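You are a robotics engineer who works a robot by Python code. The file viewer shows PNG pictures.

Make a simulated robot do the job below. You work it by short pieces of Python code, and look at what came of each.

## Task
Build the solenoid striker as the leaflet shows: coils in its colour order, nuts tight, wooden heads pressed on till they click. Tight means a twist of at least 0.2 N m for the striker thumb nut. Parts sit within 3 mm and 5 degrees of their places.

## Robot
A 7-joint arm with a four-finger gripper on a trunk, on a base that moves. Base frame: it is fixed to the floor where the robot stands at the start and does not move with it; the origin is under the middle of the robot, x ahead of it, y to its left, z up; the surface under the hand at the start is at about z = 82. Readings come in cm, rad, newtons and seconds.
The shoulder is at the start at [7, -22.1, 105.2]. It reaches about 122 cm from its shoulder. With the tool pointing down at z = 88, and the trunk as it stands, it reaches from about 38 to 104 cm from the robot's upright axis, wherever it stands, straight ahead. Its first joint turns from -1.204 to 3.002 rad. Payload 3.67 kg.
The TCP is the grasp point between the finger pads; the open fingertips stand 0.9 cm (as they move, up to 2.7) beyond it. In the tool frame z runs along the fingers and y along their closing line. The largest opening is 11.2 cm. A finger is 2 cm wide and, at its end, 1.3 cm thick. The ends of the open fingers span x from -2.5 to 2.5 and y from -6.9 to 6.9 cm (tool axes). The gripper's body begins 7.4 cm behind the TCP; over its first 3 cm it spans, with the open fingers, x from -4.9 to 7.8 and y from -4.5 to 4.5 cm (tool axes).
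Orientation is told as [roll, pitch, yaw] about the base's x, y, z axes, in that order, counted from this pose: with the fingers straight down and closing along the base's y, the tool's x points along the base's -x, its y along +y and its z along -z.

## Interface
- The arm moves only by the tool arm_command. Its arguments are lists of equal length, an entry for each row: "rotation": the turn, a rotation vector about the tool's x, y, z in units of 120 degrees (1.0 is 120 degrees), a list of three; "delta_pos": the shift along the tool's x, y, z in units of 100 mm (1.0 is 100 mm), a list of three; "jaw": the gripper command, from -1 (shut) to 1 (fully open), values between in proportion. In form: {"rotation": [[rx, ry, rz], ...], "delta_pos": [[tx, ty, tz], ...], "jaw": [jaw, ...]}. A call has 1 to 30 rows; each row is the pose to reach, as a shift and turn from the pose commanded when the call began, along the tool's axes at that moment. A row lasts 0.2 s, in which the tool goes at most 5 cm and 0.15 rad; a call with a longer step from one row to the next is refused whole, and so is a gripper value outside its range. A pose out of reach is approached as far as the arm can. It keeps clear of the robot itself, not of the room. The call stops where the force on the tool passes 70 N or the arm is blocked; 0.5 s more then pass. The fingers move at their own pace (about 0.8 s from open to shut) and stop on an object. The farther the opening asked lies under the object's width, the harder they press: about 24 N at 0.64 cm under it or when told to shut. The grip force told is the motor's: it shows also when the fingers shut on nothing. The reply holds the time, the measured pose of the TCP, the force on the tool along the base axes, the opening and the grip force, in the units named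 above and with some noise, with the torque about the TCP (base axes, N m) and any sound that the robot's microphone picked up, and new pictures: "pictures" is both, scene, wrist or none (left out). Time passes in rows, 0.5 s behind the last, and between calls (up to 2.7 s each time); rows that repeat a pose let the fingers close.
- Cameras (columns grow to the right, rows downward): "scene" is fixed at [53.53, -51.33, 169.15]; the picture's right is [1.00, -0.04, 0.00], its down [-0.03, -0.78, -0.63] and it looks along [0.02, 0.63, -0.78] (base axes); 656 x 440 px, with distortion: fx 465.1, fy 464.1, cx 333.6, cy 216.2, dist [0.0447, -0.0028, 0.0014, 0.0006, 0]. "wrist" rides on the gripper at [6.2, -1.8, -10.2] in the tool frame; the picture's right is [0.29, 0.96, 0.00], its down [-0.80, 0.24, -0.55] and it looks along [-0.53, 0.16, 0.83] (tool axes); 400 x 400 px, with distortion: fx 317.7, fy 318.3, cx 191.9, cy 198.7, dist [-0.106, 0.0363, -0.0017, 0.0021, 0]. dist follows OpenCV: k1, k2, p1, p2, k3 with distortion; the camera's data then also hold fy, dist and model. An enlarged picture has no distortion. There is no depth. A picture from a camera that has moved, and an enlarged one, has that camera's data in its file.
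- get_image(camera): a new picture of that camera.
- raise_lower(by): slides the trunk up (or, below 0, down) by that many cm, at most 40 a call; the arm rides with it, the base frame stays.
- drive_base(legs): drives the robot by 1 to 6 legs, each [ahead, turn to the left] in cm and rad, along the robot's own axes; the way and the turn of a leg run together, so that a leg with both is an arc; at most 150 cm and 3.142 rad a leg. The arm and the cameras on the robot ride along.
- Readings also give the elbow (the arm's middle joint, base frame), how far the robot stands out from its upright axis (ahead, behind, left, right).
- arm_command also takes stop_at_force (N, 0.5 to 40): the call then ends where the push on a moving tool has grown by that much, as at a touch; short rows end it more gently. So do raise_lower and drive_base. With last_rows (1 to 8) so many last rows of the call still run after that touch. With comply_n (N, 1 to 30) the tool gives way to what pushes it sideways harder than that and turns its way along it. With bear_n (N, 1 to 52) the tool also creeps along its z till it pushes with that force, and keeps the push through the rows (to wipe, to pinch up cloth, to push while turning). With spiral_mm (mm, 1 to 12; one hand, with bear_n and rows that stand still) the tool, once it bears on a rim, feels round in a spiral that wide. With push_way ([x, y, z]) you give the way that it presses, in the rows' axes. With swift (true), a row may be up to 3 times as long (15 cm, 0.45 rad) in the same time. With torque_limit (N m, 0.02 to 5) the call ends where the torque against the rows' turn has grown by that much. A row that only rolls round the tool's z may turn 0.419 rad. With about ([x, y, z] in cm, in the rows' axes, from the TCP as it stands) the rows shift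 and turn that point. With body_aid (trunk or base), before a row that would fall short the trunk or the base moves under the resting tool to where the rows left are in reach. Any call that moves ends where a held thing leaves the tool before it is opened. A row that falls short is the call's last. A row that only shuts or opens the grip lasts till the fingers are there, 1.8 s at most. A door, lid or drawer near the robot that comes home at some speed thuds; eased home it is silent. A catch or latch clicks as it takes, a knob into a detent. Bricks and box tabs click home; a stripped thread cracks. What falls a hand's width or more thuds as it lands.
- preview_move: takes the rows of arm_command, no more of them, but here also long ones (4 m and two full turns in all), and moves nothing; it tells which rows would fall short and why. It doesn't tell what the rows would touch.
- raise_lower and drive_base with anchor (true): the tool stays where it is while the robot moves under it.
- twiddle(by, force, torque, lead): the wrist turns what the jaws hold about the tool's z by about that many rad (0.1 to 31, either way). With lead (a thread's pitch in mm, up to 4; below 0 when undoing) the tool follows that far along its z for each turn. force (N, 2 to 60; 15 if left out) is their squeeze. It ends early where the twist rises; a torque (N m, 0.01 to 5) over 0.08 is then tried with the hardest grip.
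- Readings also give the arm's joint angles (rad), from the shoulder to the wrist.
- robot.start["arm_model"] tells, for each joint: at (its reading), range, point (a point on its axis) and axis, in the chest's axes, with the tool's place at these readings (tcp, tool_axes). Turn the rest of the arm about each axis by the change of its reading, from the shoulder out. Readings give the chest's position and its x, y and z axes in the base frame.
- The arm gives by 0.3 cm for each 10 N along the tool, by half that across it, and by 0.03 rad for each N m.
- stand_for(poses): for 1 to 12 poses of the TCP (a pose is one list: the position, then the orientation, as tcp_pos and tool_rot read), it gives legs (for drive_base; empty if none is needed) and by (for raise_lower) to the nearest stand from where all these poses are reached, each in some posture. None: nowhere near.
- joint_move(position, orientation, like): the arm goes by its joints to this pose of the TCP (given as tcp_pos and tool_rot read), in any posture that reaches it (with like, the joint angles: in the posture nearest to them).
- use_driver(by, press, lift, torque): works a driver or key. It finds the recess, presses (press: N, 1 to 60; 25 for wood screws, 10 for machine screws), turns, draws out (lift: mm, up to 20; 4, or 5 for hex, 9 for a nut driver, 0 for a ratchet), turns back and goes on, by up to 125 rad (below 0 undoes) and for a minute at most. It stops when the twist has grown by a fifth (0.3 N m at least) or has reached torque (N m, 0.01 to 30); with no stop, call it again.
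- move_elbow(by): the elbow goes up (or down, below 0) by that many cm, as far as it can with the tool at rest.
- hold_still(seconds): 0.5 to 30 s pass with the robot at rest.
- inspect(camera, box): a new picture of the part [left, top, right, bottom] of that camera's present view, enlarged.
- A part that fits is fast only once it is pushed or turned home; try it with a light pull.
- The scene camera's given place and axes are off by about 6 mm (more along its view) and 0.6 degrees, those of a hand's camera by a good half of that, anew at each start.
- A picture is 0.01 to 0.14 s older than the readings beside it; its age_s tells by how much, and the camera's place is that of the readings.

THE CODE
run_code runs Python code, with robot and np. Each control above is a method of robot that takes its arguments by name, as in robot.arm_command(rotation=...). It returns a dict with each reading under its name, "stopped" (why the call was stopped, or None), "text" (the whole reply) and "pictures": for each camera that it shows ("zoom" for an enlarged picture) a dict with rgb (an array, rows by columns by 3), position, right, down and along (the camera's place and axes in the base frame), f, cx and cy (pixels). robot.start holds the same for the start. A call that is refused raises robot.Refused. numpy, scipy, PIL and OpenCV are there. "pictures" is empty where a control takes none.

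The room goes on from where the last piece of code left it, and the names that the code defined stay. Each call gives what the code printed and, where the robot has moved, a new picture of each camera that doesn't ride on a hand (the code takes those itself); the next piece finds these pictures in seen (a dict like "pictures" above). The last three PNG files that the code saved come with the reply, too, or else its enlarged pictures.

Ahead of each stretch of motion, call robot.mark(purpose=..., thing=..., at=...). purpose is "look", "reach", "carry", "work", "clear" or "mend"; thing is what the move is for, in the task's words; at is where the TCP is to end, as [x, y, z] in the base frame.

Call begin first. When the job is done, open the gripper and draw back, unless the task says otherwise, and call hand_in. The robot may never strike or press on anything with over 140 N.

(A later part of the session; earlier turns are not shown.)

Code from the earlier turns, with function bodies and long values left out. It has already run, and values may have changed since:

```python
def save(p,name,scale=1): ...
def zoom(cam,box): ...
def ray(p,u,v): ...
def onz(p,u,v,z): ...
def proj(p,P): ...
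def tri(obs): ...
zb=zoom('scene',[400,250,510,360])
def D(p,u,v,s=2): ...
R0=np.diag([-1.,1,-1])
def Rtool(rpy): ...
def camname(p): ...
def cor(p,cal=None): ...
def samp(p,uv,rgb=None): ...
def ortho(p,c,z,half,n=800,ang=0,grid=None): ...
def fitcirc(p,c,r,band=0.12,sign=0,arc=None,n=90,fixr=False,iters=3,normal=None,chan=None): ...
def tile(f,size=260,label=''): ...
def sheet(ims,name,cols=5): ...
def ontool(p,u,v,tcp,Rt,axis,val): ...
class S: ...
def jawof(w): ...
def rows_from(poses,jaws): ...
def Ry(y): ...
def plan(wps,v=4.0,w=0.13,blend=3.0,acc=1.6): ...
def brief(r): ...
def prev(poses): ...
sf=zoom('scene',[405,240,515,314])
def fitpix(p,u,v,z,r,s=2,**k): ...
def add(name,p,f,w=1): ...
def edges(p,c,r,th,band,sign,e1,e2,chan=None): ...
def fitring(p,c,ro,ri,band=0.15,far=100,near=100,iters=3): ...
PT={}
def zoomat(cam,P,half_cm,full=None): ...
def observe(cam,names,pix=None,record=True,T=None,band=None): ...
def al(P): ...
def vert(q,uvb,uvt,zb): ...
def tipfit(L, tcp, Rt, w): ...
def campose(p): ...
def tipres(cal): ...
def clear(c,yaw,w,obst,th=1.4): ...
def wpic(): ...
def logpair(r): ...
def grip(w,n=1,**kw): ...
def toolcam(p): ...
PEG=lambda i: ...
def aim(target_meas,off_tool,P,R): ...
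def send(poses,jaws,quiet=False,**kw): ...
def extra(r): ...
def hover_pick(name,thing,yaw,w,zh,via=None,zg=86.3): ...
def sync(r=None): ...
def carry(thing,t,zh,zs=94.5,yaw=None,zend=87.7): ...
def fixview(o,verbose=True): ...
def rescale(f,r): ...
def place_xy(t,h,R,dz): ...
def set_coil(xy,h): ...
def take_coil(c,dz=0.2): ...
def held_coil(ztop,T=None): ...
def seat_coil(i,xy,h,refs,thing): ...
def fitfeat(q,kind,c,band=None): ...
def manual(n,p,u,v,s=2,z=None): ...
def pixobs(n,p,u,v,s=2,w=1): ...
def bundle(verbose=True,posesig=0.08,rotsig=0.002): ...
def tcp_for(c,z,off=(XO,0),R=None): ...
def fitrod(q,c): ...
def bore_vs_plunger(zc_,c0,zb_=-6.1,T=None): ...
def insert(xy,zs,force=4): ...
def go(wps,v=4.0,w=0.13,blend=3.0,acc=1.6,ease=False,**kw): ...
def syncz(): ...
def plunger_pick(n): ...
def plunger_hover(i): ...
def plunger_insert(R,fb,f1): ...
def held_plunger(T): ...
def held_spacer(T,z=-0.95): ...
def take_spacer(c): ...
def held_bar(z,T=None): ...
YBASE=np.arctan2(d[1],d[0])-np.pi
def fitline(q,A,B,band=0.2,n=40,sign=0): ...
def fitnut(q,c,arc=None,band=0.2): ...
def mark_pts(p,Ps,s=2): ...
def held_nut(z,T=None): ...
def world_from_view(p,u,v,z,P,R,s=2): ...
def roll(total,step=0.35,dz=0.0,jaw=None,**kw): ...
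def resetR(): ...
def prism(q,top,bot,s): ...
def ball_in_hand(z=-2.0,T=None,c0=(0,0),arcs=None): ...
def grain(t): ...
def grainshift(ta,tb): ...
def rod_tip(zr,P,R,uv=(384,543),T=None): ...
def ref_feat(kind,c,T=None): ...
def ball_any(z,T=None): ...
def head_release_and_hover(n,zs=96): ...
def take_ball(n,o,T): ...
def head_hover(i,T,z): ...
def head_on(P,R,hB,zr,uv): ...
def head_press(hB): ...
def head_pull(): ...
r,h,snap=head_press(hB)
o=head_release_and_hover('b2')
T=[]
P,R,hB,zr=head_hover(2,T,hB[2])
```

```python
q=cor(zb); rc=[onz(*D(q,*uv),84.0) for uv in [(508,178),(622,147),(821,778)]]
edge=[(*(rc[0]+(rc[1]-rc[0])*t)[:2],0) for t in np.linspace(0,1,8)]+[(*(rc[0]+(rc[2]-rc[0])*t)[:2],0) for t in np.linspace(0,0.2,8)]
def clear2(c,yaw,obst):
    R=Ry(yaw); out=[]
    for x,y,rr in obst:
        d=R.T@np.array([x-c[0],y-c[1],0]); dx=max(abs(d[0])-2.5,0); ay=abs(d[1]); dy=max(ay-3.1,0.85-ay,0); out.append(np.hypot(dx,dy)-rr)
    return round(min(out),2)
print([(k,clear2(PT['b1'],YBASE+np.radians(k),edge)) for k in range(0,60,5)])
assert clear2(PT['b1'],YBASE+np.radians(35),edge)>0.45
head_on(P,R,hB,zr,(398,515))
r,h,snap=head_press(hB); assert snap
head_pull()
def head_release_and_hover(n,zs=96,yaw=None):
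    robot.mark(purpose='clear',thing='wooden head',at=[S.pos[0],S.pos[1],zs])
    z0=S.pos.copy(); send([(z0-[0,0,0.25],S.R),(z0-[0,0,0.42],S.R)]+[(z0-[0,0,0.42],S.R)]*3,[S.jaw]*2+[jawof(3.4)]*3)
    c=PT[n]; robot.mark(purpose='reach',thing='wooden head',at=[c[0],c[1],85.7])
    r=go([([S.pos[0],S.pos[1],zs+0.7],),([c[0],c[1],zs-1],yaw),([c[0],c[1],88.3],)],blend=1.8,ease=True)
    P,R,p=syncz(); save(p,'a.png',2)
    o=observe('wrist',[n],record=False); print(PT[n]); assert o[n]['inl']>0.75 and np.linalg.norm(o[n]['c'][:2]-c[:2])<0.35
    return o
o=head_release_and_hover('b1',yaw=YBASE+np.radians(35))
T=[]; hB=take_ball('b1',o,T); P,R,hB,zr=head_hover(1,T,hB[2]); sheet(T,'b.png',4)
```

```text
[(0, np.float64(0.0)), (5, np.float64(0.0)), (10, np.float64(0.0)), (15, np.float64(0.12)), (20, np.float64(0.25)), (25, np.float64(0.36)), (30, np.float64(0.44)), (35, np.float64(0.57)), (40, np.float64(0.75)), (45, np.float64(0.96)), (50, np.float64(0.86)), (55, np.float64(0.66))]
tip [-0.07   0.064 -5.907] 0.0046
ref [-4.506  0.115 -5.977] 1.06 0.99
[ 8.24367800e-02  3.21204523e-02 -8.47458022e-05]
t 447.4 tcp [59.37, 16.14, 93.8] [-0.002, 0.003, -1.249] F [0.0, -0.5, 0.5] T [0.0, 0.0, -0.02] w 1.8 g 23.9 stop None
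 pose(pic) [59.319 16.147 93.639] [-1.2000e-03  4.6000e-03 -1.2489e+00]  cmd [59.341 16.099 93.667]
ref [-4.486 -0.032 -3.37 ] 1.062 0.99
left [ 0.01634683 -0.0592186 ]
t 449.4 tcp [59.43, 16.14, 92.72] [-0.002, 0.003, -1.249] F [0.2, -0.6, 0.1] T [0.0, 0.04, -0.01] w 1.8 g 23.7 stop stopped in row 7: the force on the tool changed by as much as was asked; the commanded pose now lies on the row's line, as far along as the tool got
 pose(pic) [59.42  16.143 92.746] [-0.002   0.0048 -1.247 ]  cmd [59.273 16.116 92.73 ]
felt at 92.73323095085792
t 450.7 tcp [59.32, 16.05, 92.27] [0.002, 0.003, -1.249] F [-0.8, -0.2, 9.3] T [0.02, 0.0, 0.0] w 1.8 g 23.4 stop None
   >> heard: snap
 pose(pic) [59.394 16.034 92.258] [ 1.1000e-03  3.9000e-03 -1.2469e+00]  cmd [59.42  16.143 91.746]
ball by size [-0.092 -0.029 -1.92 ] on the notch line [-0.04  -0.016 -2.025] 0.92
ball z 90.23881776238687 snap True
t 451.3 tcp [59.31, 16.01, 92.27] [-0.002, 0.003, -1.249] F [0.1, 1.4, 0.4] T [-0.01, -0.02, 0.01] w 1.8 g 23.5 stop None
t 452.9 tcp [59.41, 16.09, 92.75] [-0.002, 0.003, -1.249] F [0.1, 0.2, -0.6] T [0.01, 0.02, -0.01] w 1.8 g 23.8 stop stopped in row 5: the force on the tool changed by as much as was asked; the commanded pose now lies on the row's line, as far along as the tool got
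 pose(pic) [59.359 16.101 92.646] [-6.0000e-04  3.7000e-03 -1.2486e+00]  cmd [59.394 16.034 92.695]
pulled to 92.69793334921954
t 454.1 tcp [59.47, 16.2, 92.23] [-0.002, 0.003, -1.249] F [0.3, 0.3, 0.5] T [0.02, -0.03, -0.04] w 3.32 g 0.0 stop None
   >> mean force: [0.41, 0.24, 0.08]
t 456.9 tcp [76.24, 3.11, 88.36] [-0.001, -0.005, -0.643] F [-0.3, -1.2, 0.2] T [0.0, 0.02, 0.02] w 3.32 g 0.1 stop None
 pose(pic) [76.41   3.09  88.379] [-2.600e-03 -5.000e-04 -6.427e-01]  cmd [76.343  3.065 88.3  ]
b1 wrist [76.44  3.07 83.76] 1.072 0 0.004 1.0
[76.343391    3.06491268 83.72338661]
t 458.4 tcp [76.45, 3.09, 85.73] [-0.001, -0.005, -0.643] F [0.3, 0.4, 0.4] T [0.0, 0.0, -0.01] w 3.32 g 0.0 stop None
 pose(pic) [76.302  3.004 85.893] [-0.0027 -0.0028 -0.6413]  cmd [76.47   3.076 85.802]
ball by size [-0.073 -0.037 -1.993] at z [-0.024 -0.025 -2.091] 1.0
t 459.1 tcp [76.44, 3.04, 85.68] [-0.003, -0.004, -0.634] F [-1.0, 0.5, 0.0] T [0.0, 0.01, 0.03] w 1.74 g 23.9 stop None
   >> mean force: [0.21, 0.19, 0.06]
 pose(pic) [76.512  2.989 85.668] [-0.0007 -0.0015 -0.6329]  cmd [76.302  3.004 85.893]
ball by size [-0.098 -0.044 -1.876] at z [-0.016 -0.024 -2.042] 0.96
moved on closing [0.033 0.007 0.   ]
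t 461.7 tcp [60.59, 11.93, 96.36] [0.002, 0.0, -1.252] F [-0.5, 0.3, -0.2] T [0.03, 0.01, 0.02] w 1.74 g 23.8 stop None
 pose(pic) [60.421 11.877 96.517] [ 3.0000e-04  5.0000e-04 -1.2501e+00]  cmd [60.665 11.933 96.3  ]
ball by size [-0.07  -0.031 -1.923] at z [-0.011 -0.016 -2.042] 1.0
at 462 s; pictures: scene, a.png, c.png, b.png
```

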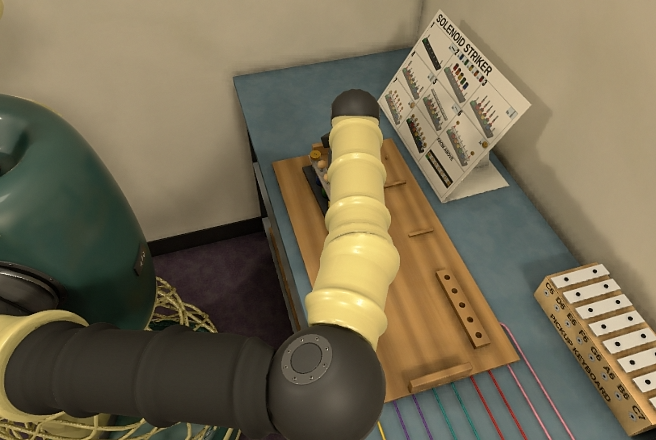

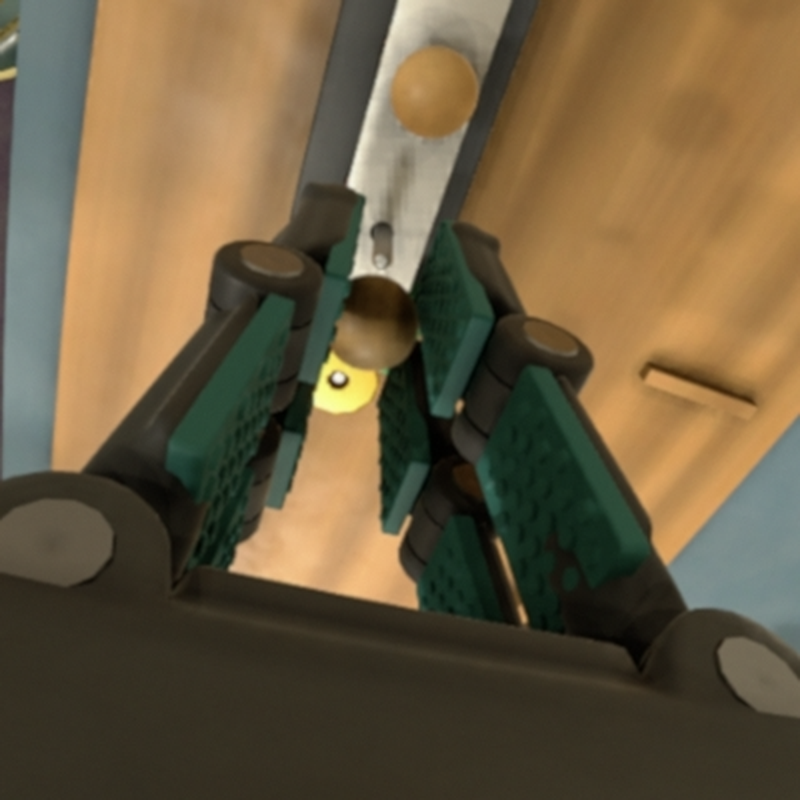

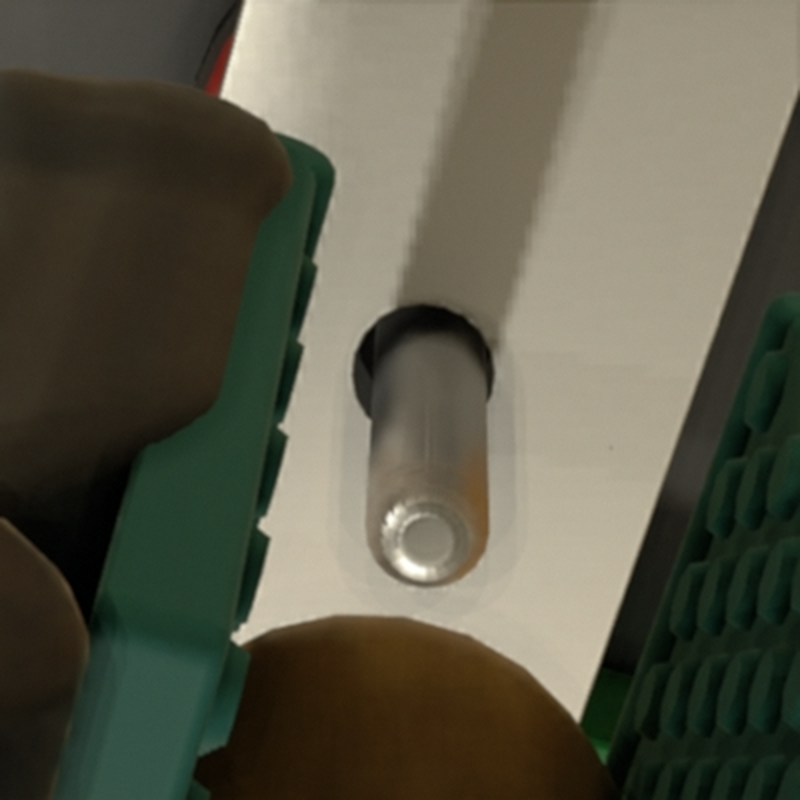

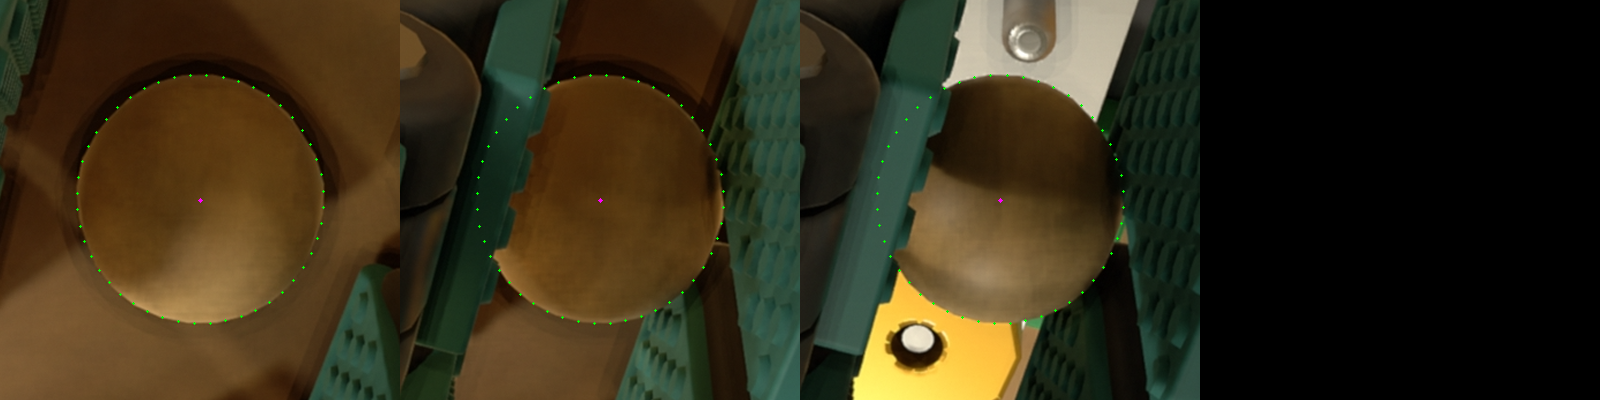

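```python
head_on(P,R,hB,zr,(427,540))
r,h,snap=head_press(hB); assert snap
head_pull()
robot.mark(purpose='clear',thing='wooden head',at=[75,-7,104])
z0=S.pos.copy(); send([(z0-[0,0,0.25],S.R),(z0-[0,0,0.42],S.R)]+[(z0-[0,0,0.42],S.R)]*3,[S.jaw]*2+[jawof(3.6)]*3)
r=go([([S.pos[0],S.pos[1],99.5],None,jawof(5)),([75,-7,104],None,1.0)],blend=2.5)
sv=zoom('scene',[285,135,395,275]); save(sv,'a.png',2)
s_a=zoom('scene',[300,195,410,269]); s_b=zoom('scene',[270,135,380,209]); save(s_a,'b.png',2); save(s_b,'c.png',2)
```

```text
tip [ 0.042  0.239 -6.019] 0.005
ref [-4.471  0.186 -6.089] 1.061 0.96
[2.74997769e-01 4.54130436e-03 4.13089517e-05]
t 463.0 tcp [60.78, 12.03, 93.63] [0.002, -0.002, -1.252] F [0.7, -0.6, -0.3] T [0.01, -0.01, 0.0] w 1.74 g 23.6 stop None
 pose(pic) [60.737 12.073 93.624] [-5.0000e-04  2.4000e-03 -1.2502e+00]  cmd [60.696 11.882 93.729]
ref [-4.515 -0.061 -3.277] 1.059 1.0
left [0.03857609 0.01529461]
t 465.1 tcp [60.93, 12.0, 92.8] [0.002, -0.002, -1.252] F [0.1, -0.7, -0.4] T [0.0, 0.0, 0.02] w 1.74 g 23.6 stop stopped in row 8: the force on the tool changed by as much as was asked; the commanded pose now lies on the row's line, as far along as the tool got
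 pose(pic) [60.806 11.953 92.654] [-6.000e-04  8.000e-04 -1.251e+00]  cmd [60.761 12.044 92.727]
felt at 92.7270844612967
t 466.5 tcp [60.85, 12.12, 92.13] [0.002, 0.0, -1.252] F [0.0, 0.5, 9.2] T [0.0, 0.0, -0.02] w 1.74 g 24.2 stop None
   >> heard: snap
 pose(pic) [60.882 11.958 92.278] [ 1.1000e-03  7.0000e-04 -1.2512e+00]  cmd [60.806 11.953 91.654]
ball by size [-0.07  -0.033 -1.919] on the notch line [-0.04  -0.026 -1.98 ] 0.84
ball z 90.2233610414454 snap True
t 467.1 tcp [60.86, 12.1, 92.15] [0.002, 0.0, -1.252] F [-0.4, -0.5, -0.6] T [0.04, 0.02, -0.01] w 1.74 g 23.8 stop None
t 468.8 tcp [60.86, 12.08, 92.72] [0.0, -0.002, -1.252] F [0.4, -0.6, 0.2] T [0.0, 0.04, 0.0] w 1.74 g 24.3 stop stopped in row 6: the force on the tool changed by as much as was asked; the commanded pose now lies on the row's line, as far along as the tool got
 pose(pic) [60.877 11.931 92.789] [-0.0016  0.0013 -1.2524]  cmd [60.882 11.958 92.756]
pulled to 92.75441304634884
t 470.0 tcp [60.88, 11.94, 92.19] [0.0, -0.002, -1.252] F [0.4, 0.0, -0.1] T [-0.01, 0.02, 0.04] w 3.63 g 0.1 stop None
   >> mean force: [0.15, -0.02, 0.12]
t 472.6 tcp [75.02, -7.02, 103.96] [-0.002, 0.0, -1.248] F [-0.6, -1.0, 0.4] T [0.01, -0.04, -0.03] w 11.19 g 0.0 stop None
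at 473 s; pictures: scene, a.png, b.png, c.png
```

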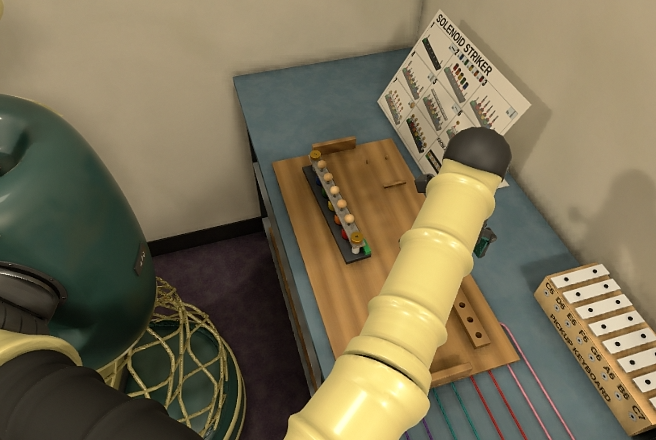

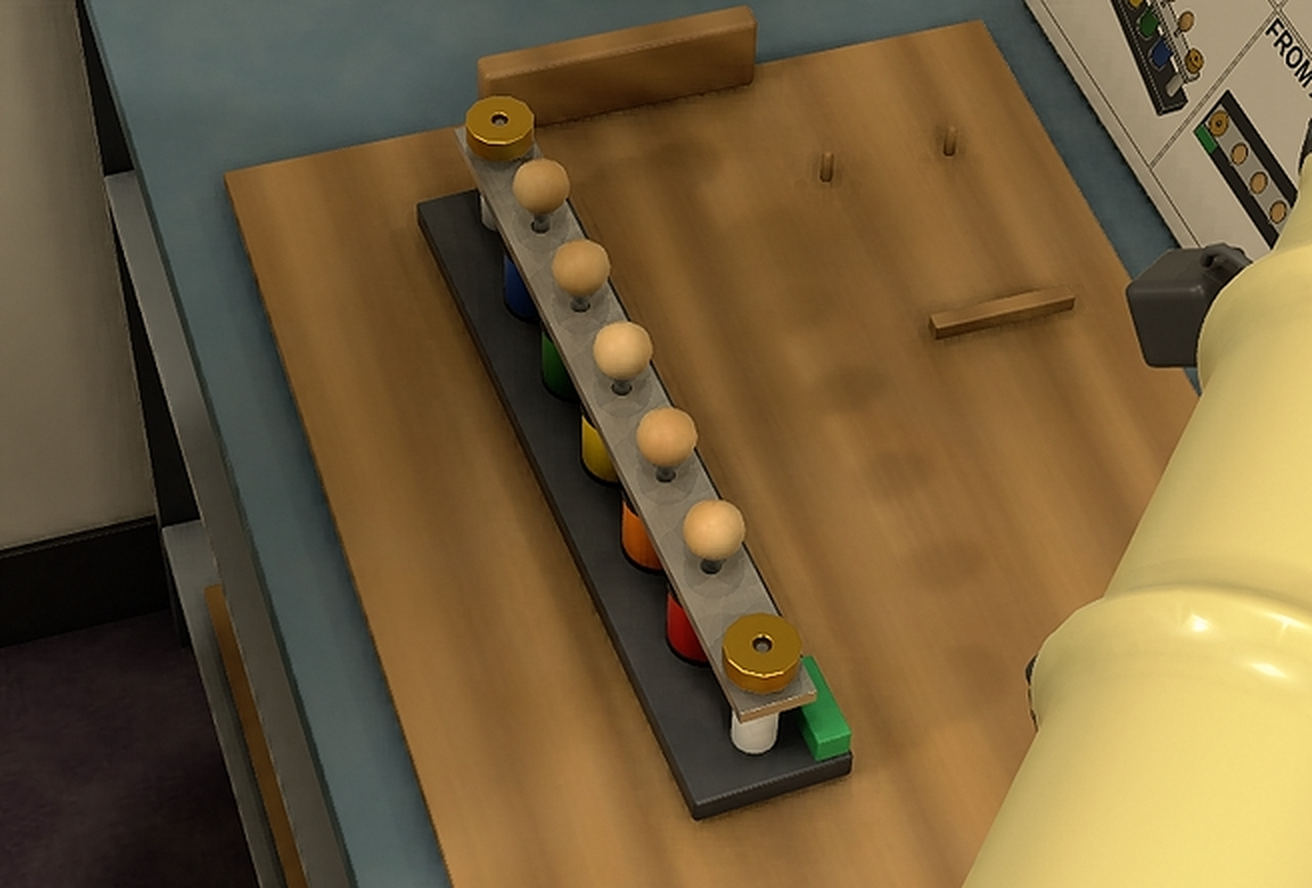

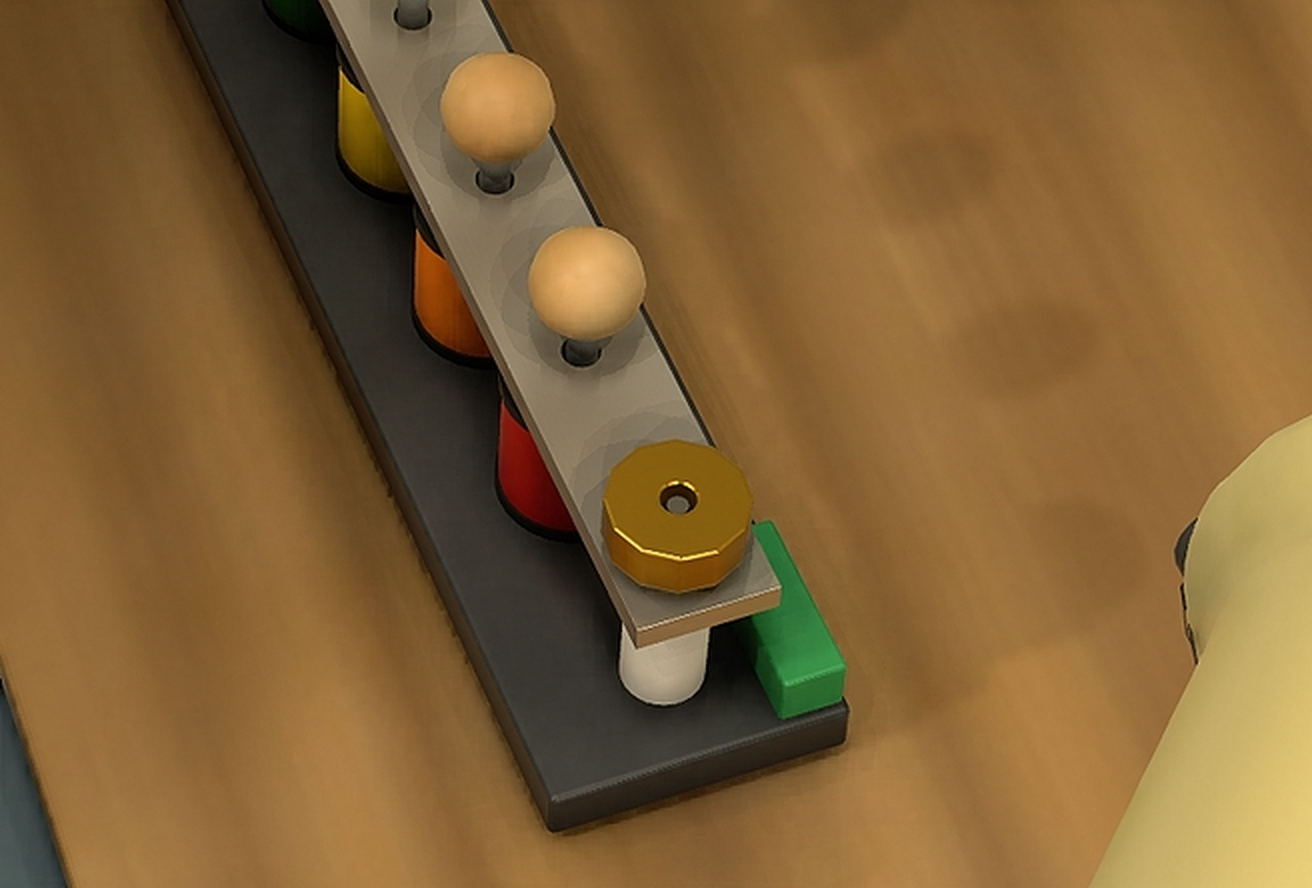

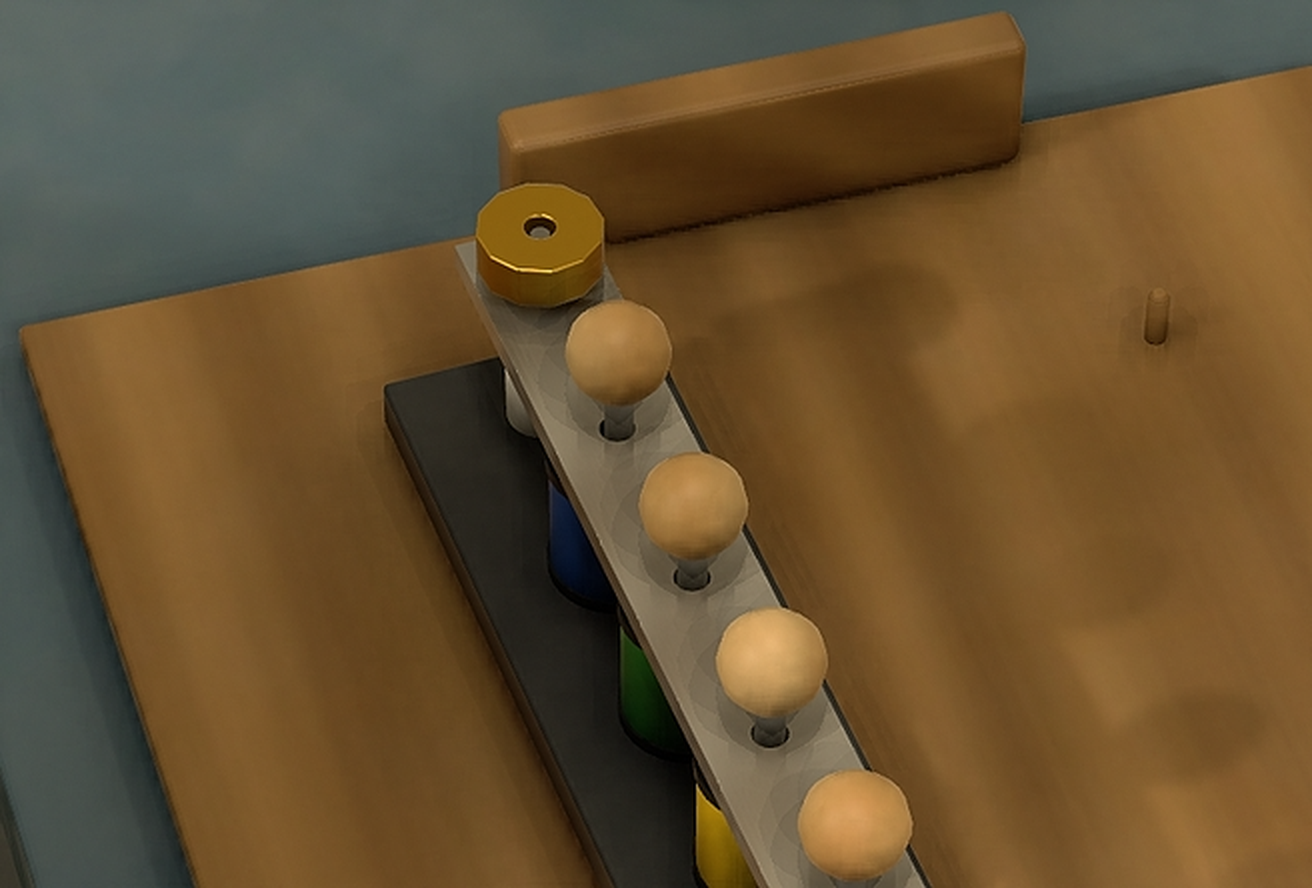

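```python
for n,p_,uv,hv in [('head5',s_b,(619,352),(617,429)),('head4',s_b,(694,505),(692,579)),('head3',s_b,(771,661),(770,735)),('head2',s_a,(497,108),(495,180)),('head1',s_a,(587,283),(581,352))]:
    q=cor(p_); c=onz(*D(q,*uv),90.3); f=fitcirc(q,c,1.066,band=0.1,normal=c-q['position']); B,z,e=vert(q,hv,tuple((f['uv']+0.5)*2-0.5),88.24); print(n,'hole',B.round(2),'centre height',round(z,2),'side px',round(e,1))
for n,p_,uv,t in [('nut1',s_a,(678,498),PT['s1']),('nut2',s_b,(540,227),PT['s2'])]:
    q=cor(p_); zz=np.linspace(88.5,90.5,201); u=proj(q,[[t[0],t[1],z] for z in zz]); k=np.linalg.norm(u-np.array(D(q,*uv)[1:]),axis=1).argmin(); print(n,'top',zz[k].round(2))
save(zoom('scene',[295,135,335,175]),'a.png',2)
```

```text
head5 hole [55.16 28.61 88.24] centre height 90.43 side px 0.7
head4 hole [56.55 24.41 88.24] centre height 90.35 side px 0.1
head3 hole [57.92 20.23 88.24] centre height 90.37 side px 0.3
head2 hole [59.31 16.09 88.24] centre height 90.38 side px 0.6
head1 hole [60.69 11.92 88.24] centre height 90.31 side px 0.3
nut1 top 89.65
nut2 top 89.69
at 473 s; pictures: a.png
```

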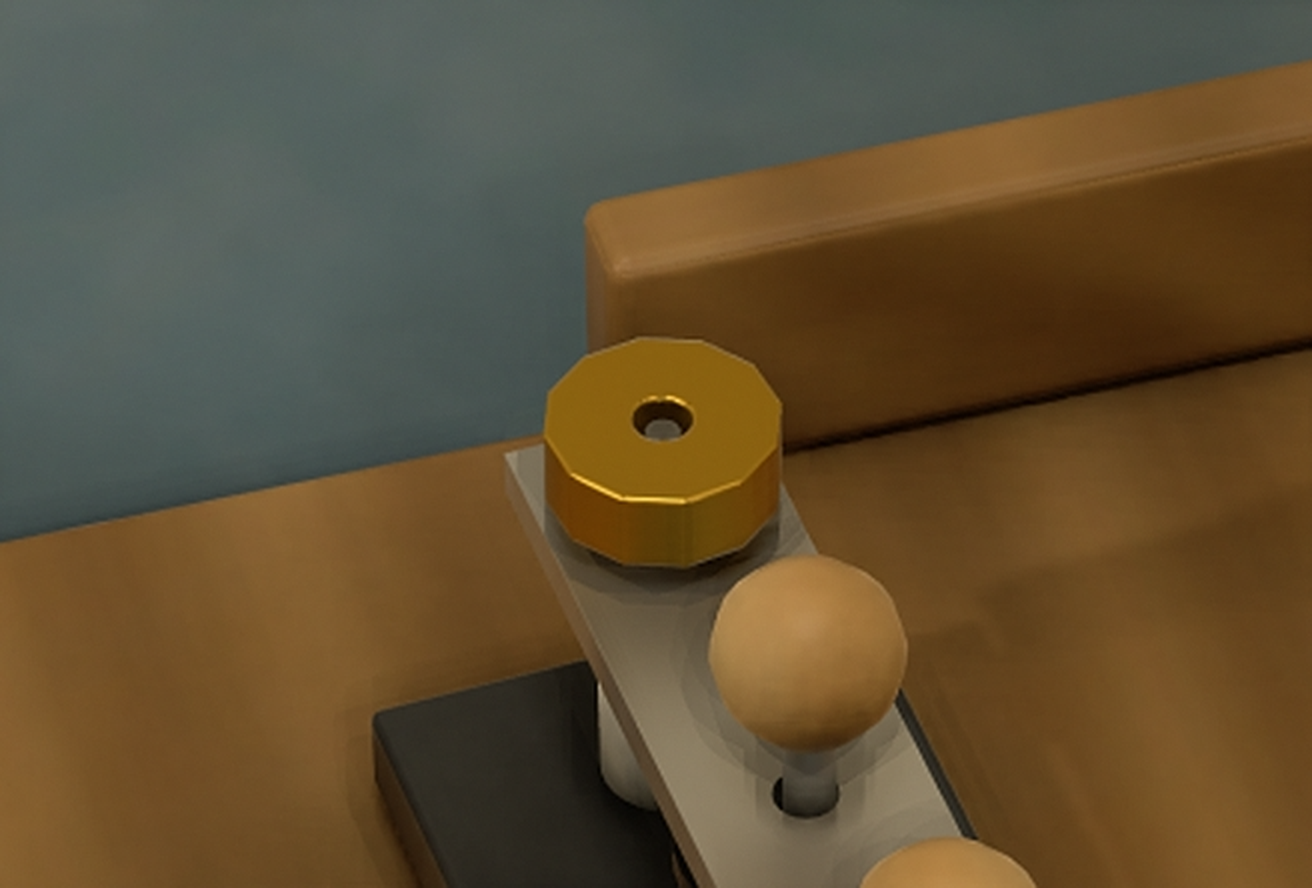

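```python
zz_=zoom('scene',[295,135,335,175]); q=cor(zz_)
def drop(q,top,bot,zt):
    Tp=onz(*D(q,*top),zt); z=np.linspace(zt-2,zt,401); u=proj(q,[[Tp[0],Tp[1],k] for k in z]); return round(zt-z[np.linalg.norm(u-np.array(D(q,*bot)[1:]),axis=1).argmin()],2)
print('nut2 height',drop(q,(689,499),(686,568),89.65),drop(q,(626,497),(624,565),89.65))
print('loose nut height',drop(cor(sf),(485,237),(474,270),84.1))
print('nut1 height',drop(cor(s_a),(681,558),(678,592),89.65))
q=cor(s_a); print('bar end corners',[al(onz(*D(q,*uv),88.24)) for uv in [(638,631),(781,587)]],'bar thickness',drop(q,(638,630),(638,646),88.24))
q=cor(zz_); print('far corner',al(onz(*D(q,505,453),88.24)))
for p_,uv in((s_a,(678,504)),(zz_,(662,429))): print('stud tip',al(onz(*D(cor(p_),*uv),89.39)))
for p_,c in((s_a,(678,498)),(zz_,(663,419))):
    q=cor(p_); f=fitnut(q,onz(*D(q,*c),89.6)); print('nut top at z=89.6',al(f['c']),round(f['r'],3))
save(zoom('scene',[337,222,377,262]),'a.png',2)
```

```text
nut2 height 1.06 1.04
loose nut height 1.08
nut1 height 1.03
bar end corners [array([-1.4 , -6.21, 88.24]), array([ 1.38, -6.21, 88.24])] bar thickness 0.49
far corner [-1.27 23.76 88.24]
stud tip [-4.000e-02 -4.630e+00  8.939e+01]
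stud tip [ 0.13 22.38 89.39]
nut top at z=89.6 [-7.00e-02 -4.67e+00  8.96e+01] 1.307
nut top at z=89.6 [ 0.12 22.33 89.6 ] 1.307
at 473 s; pictures: a.png
```

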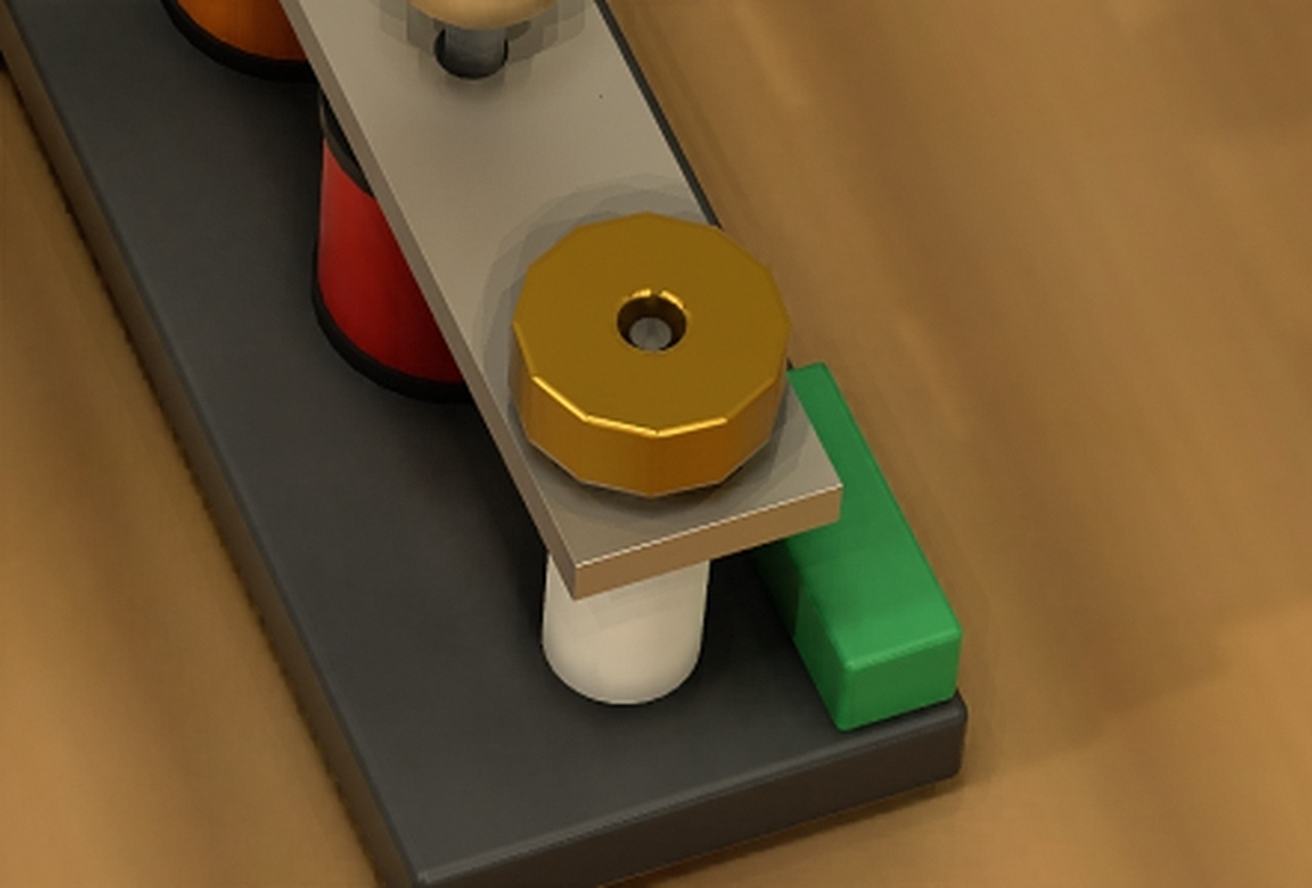

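Request:
hand_in()

```text
Handed in.
```

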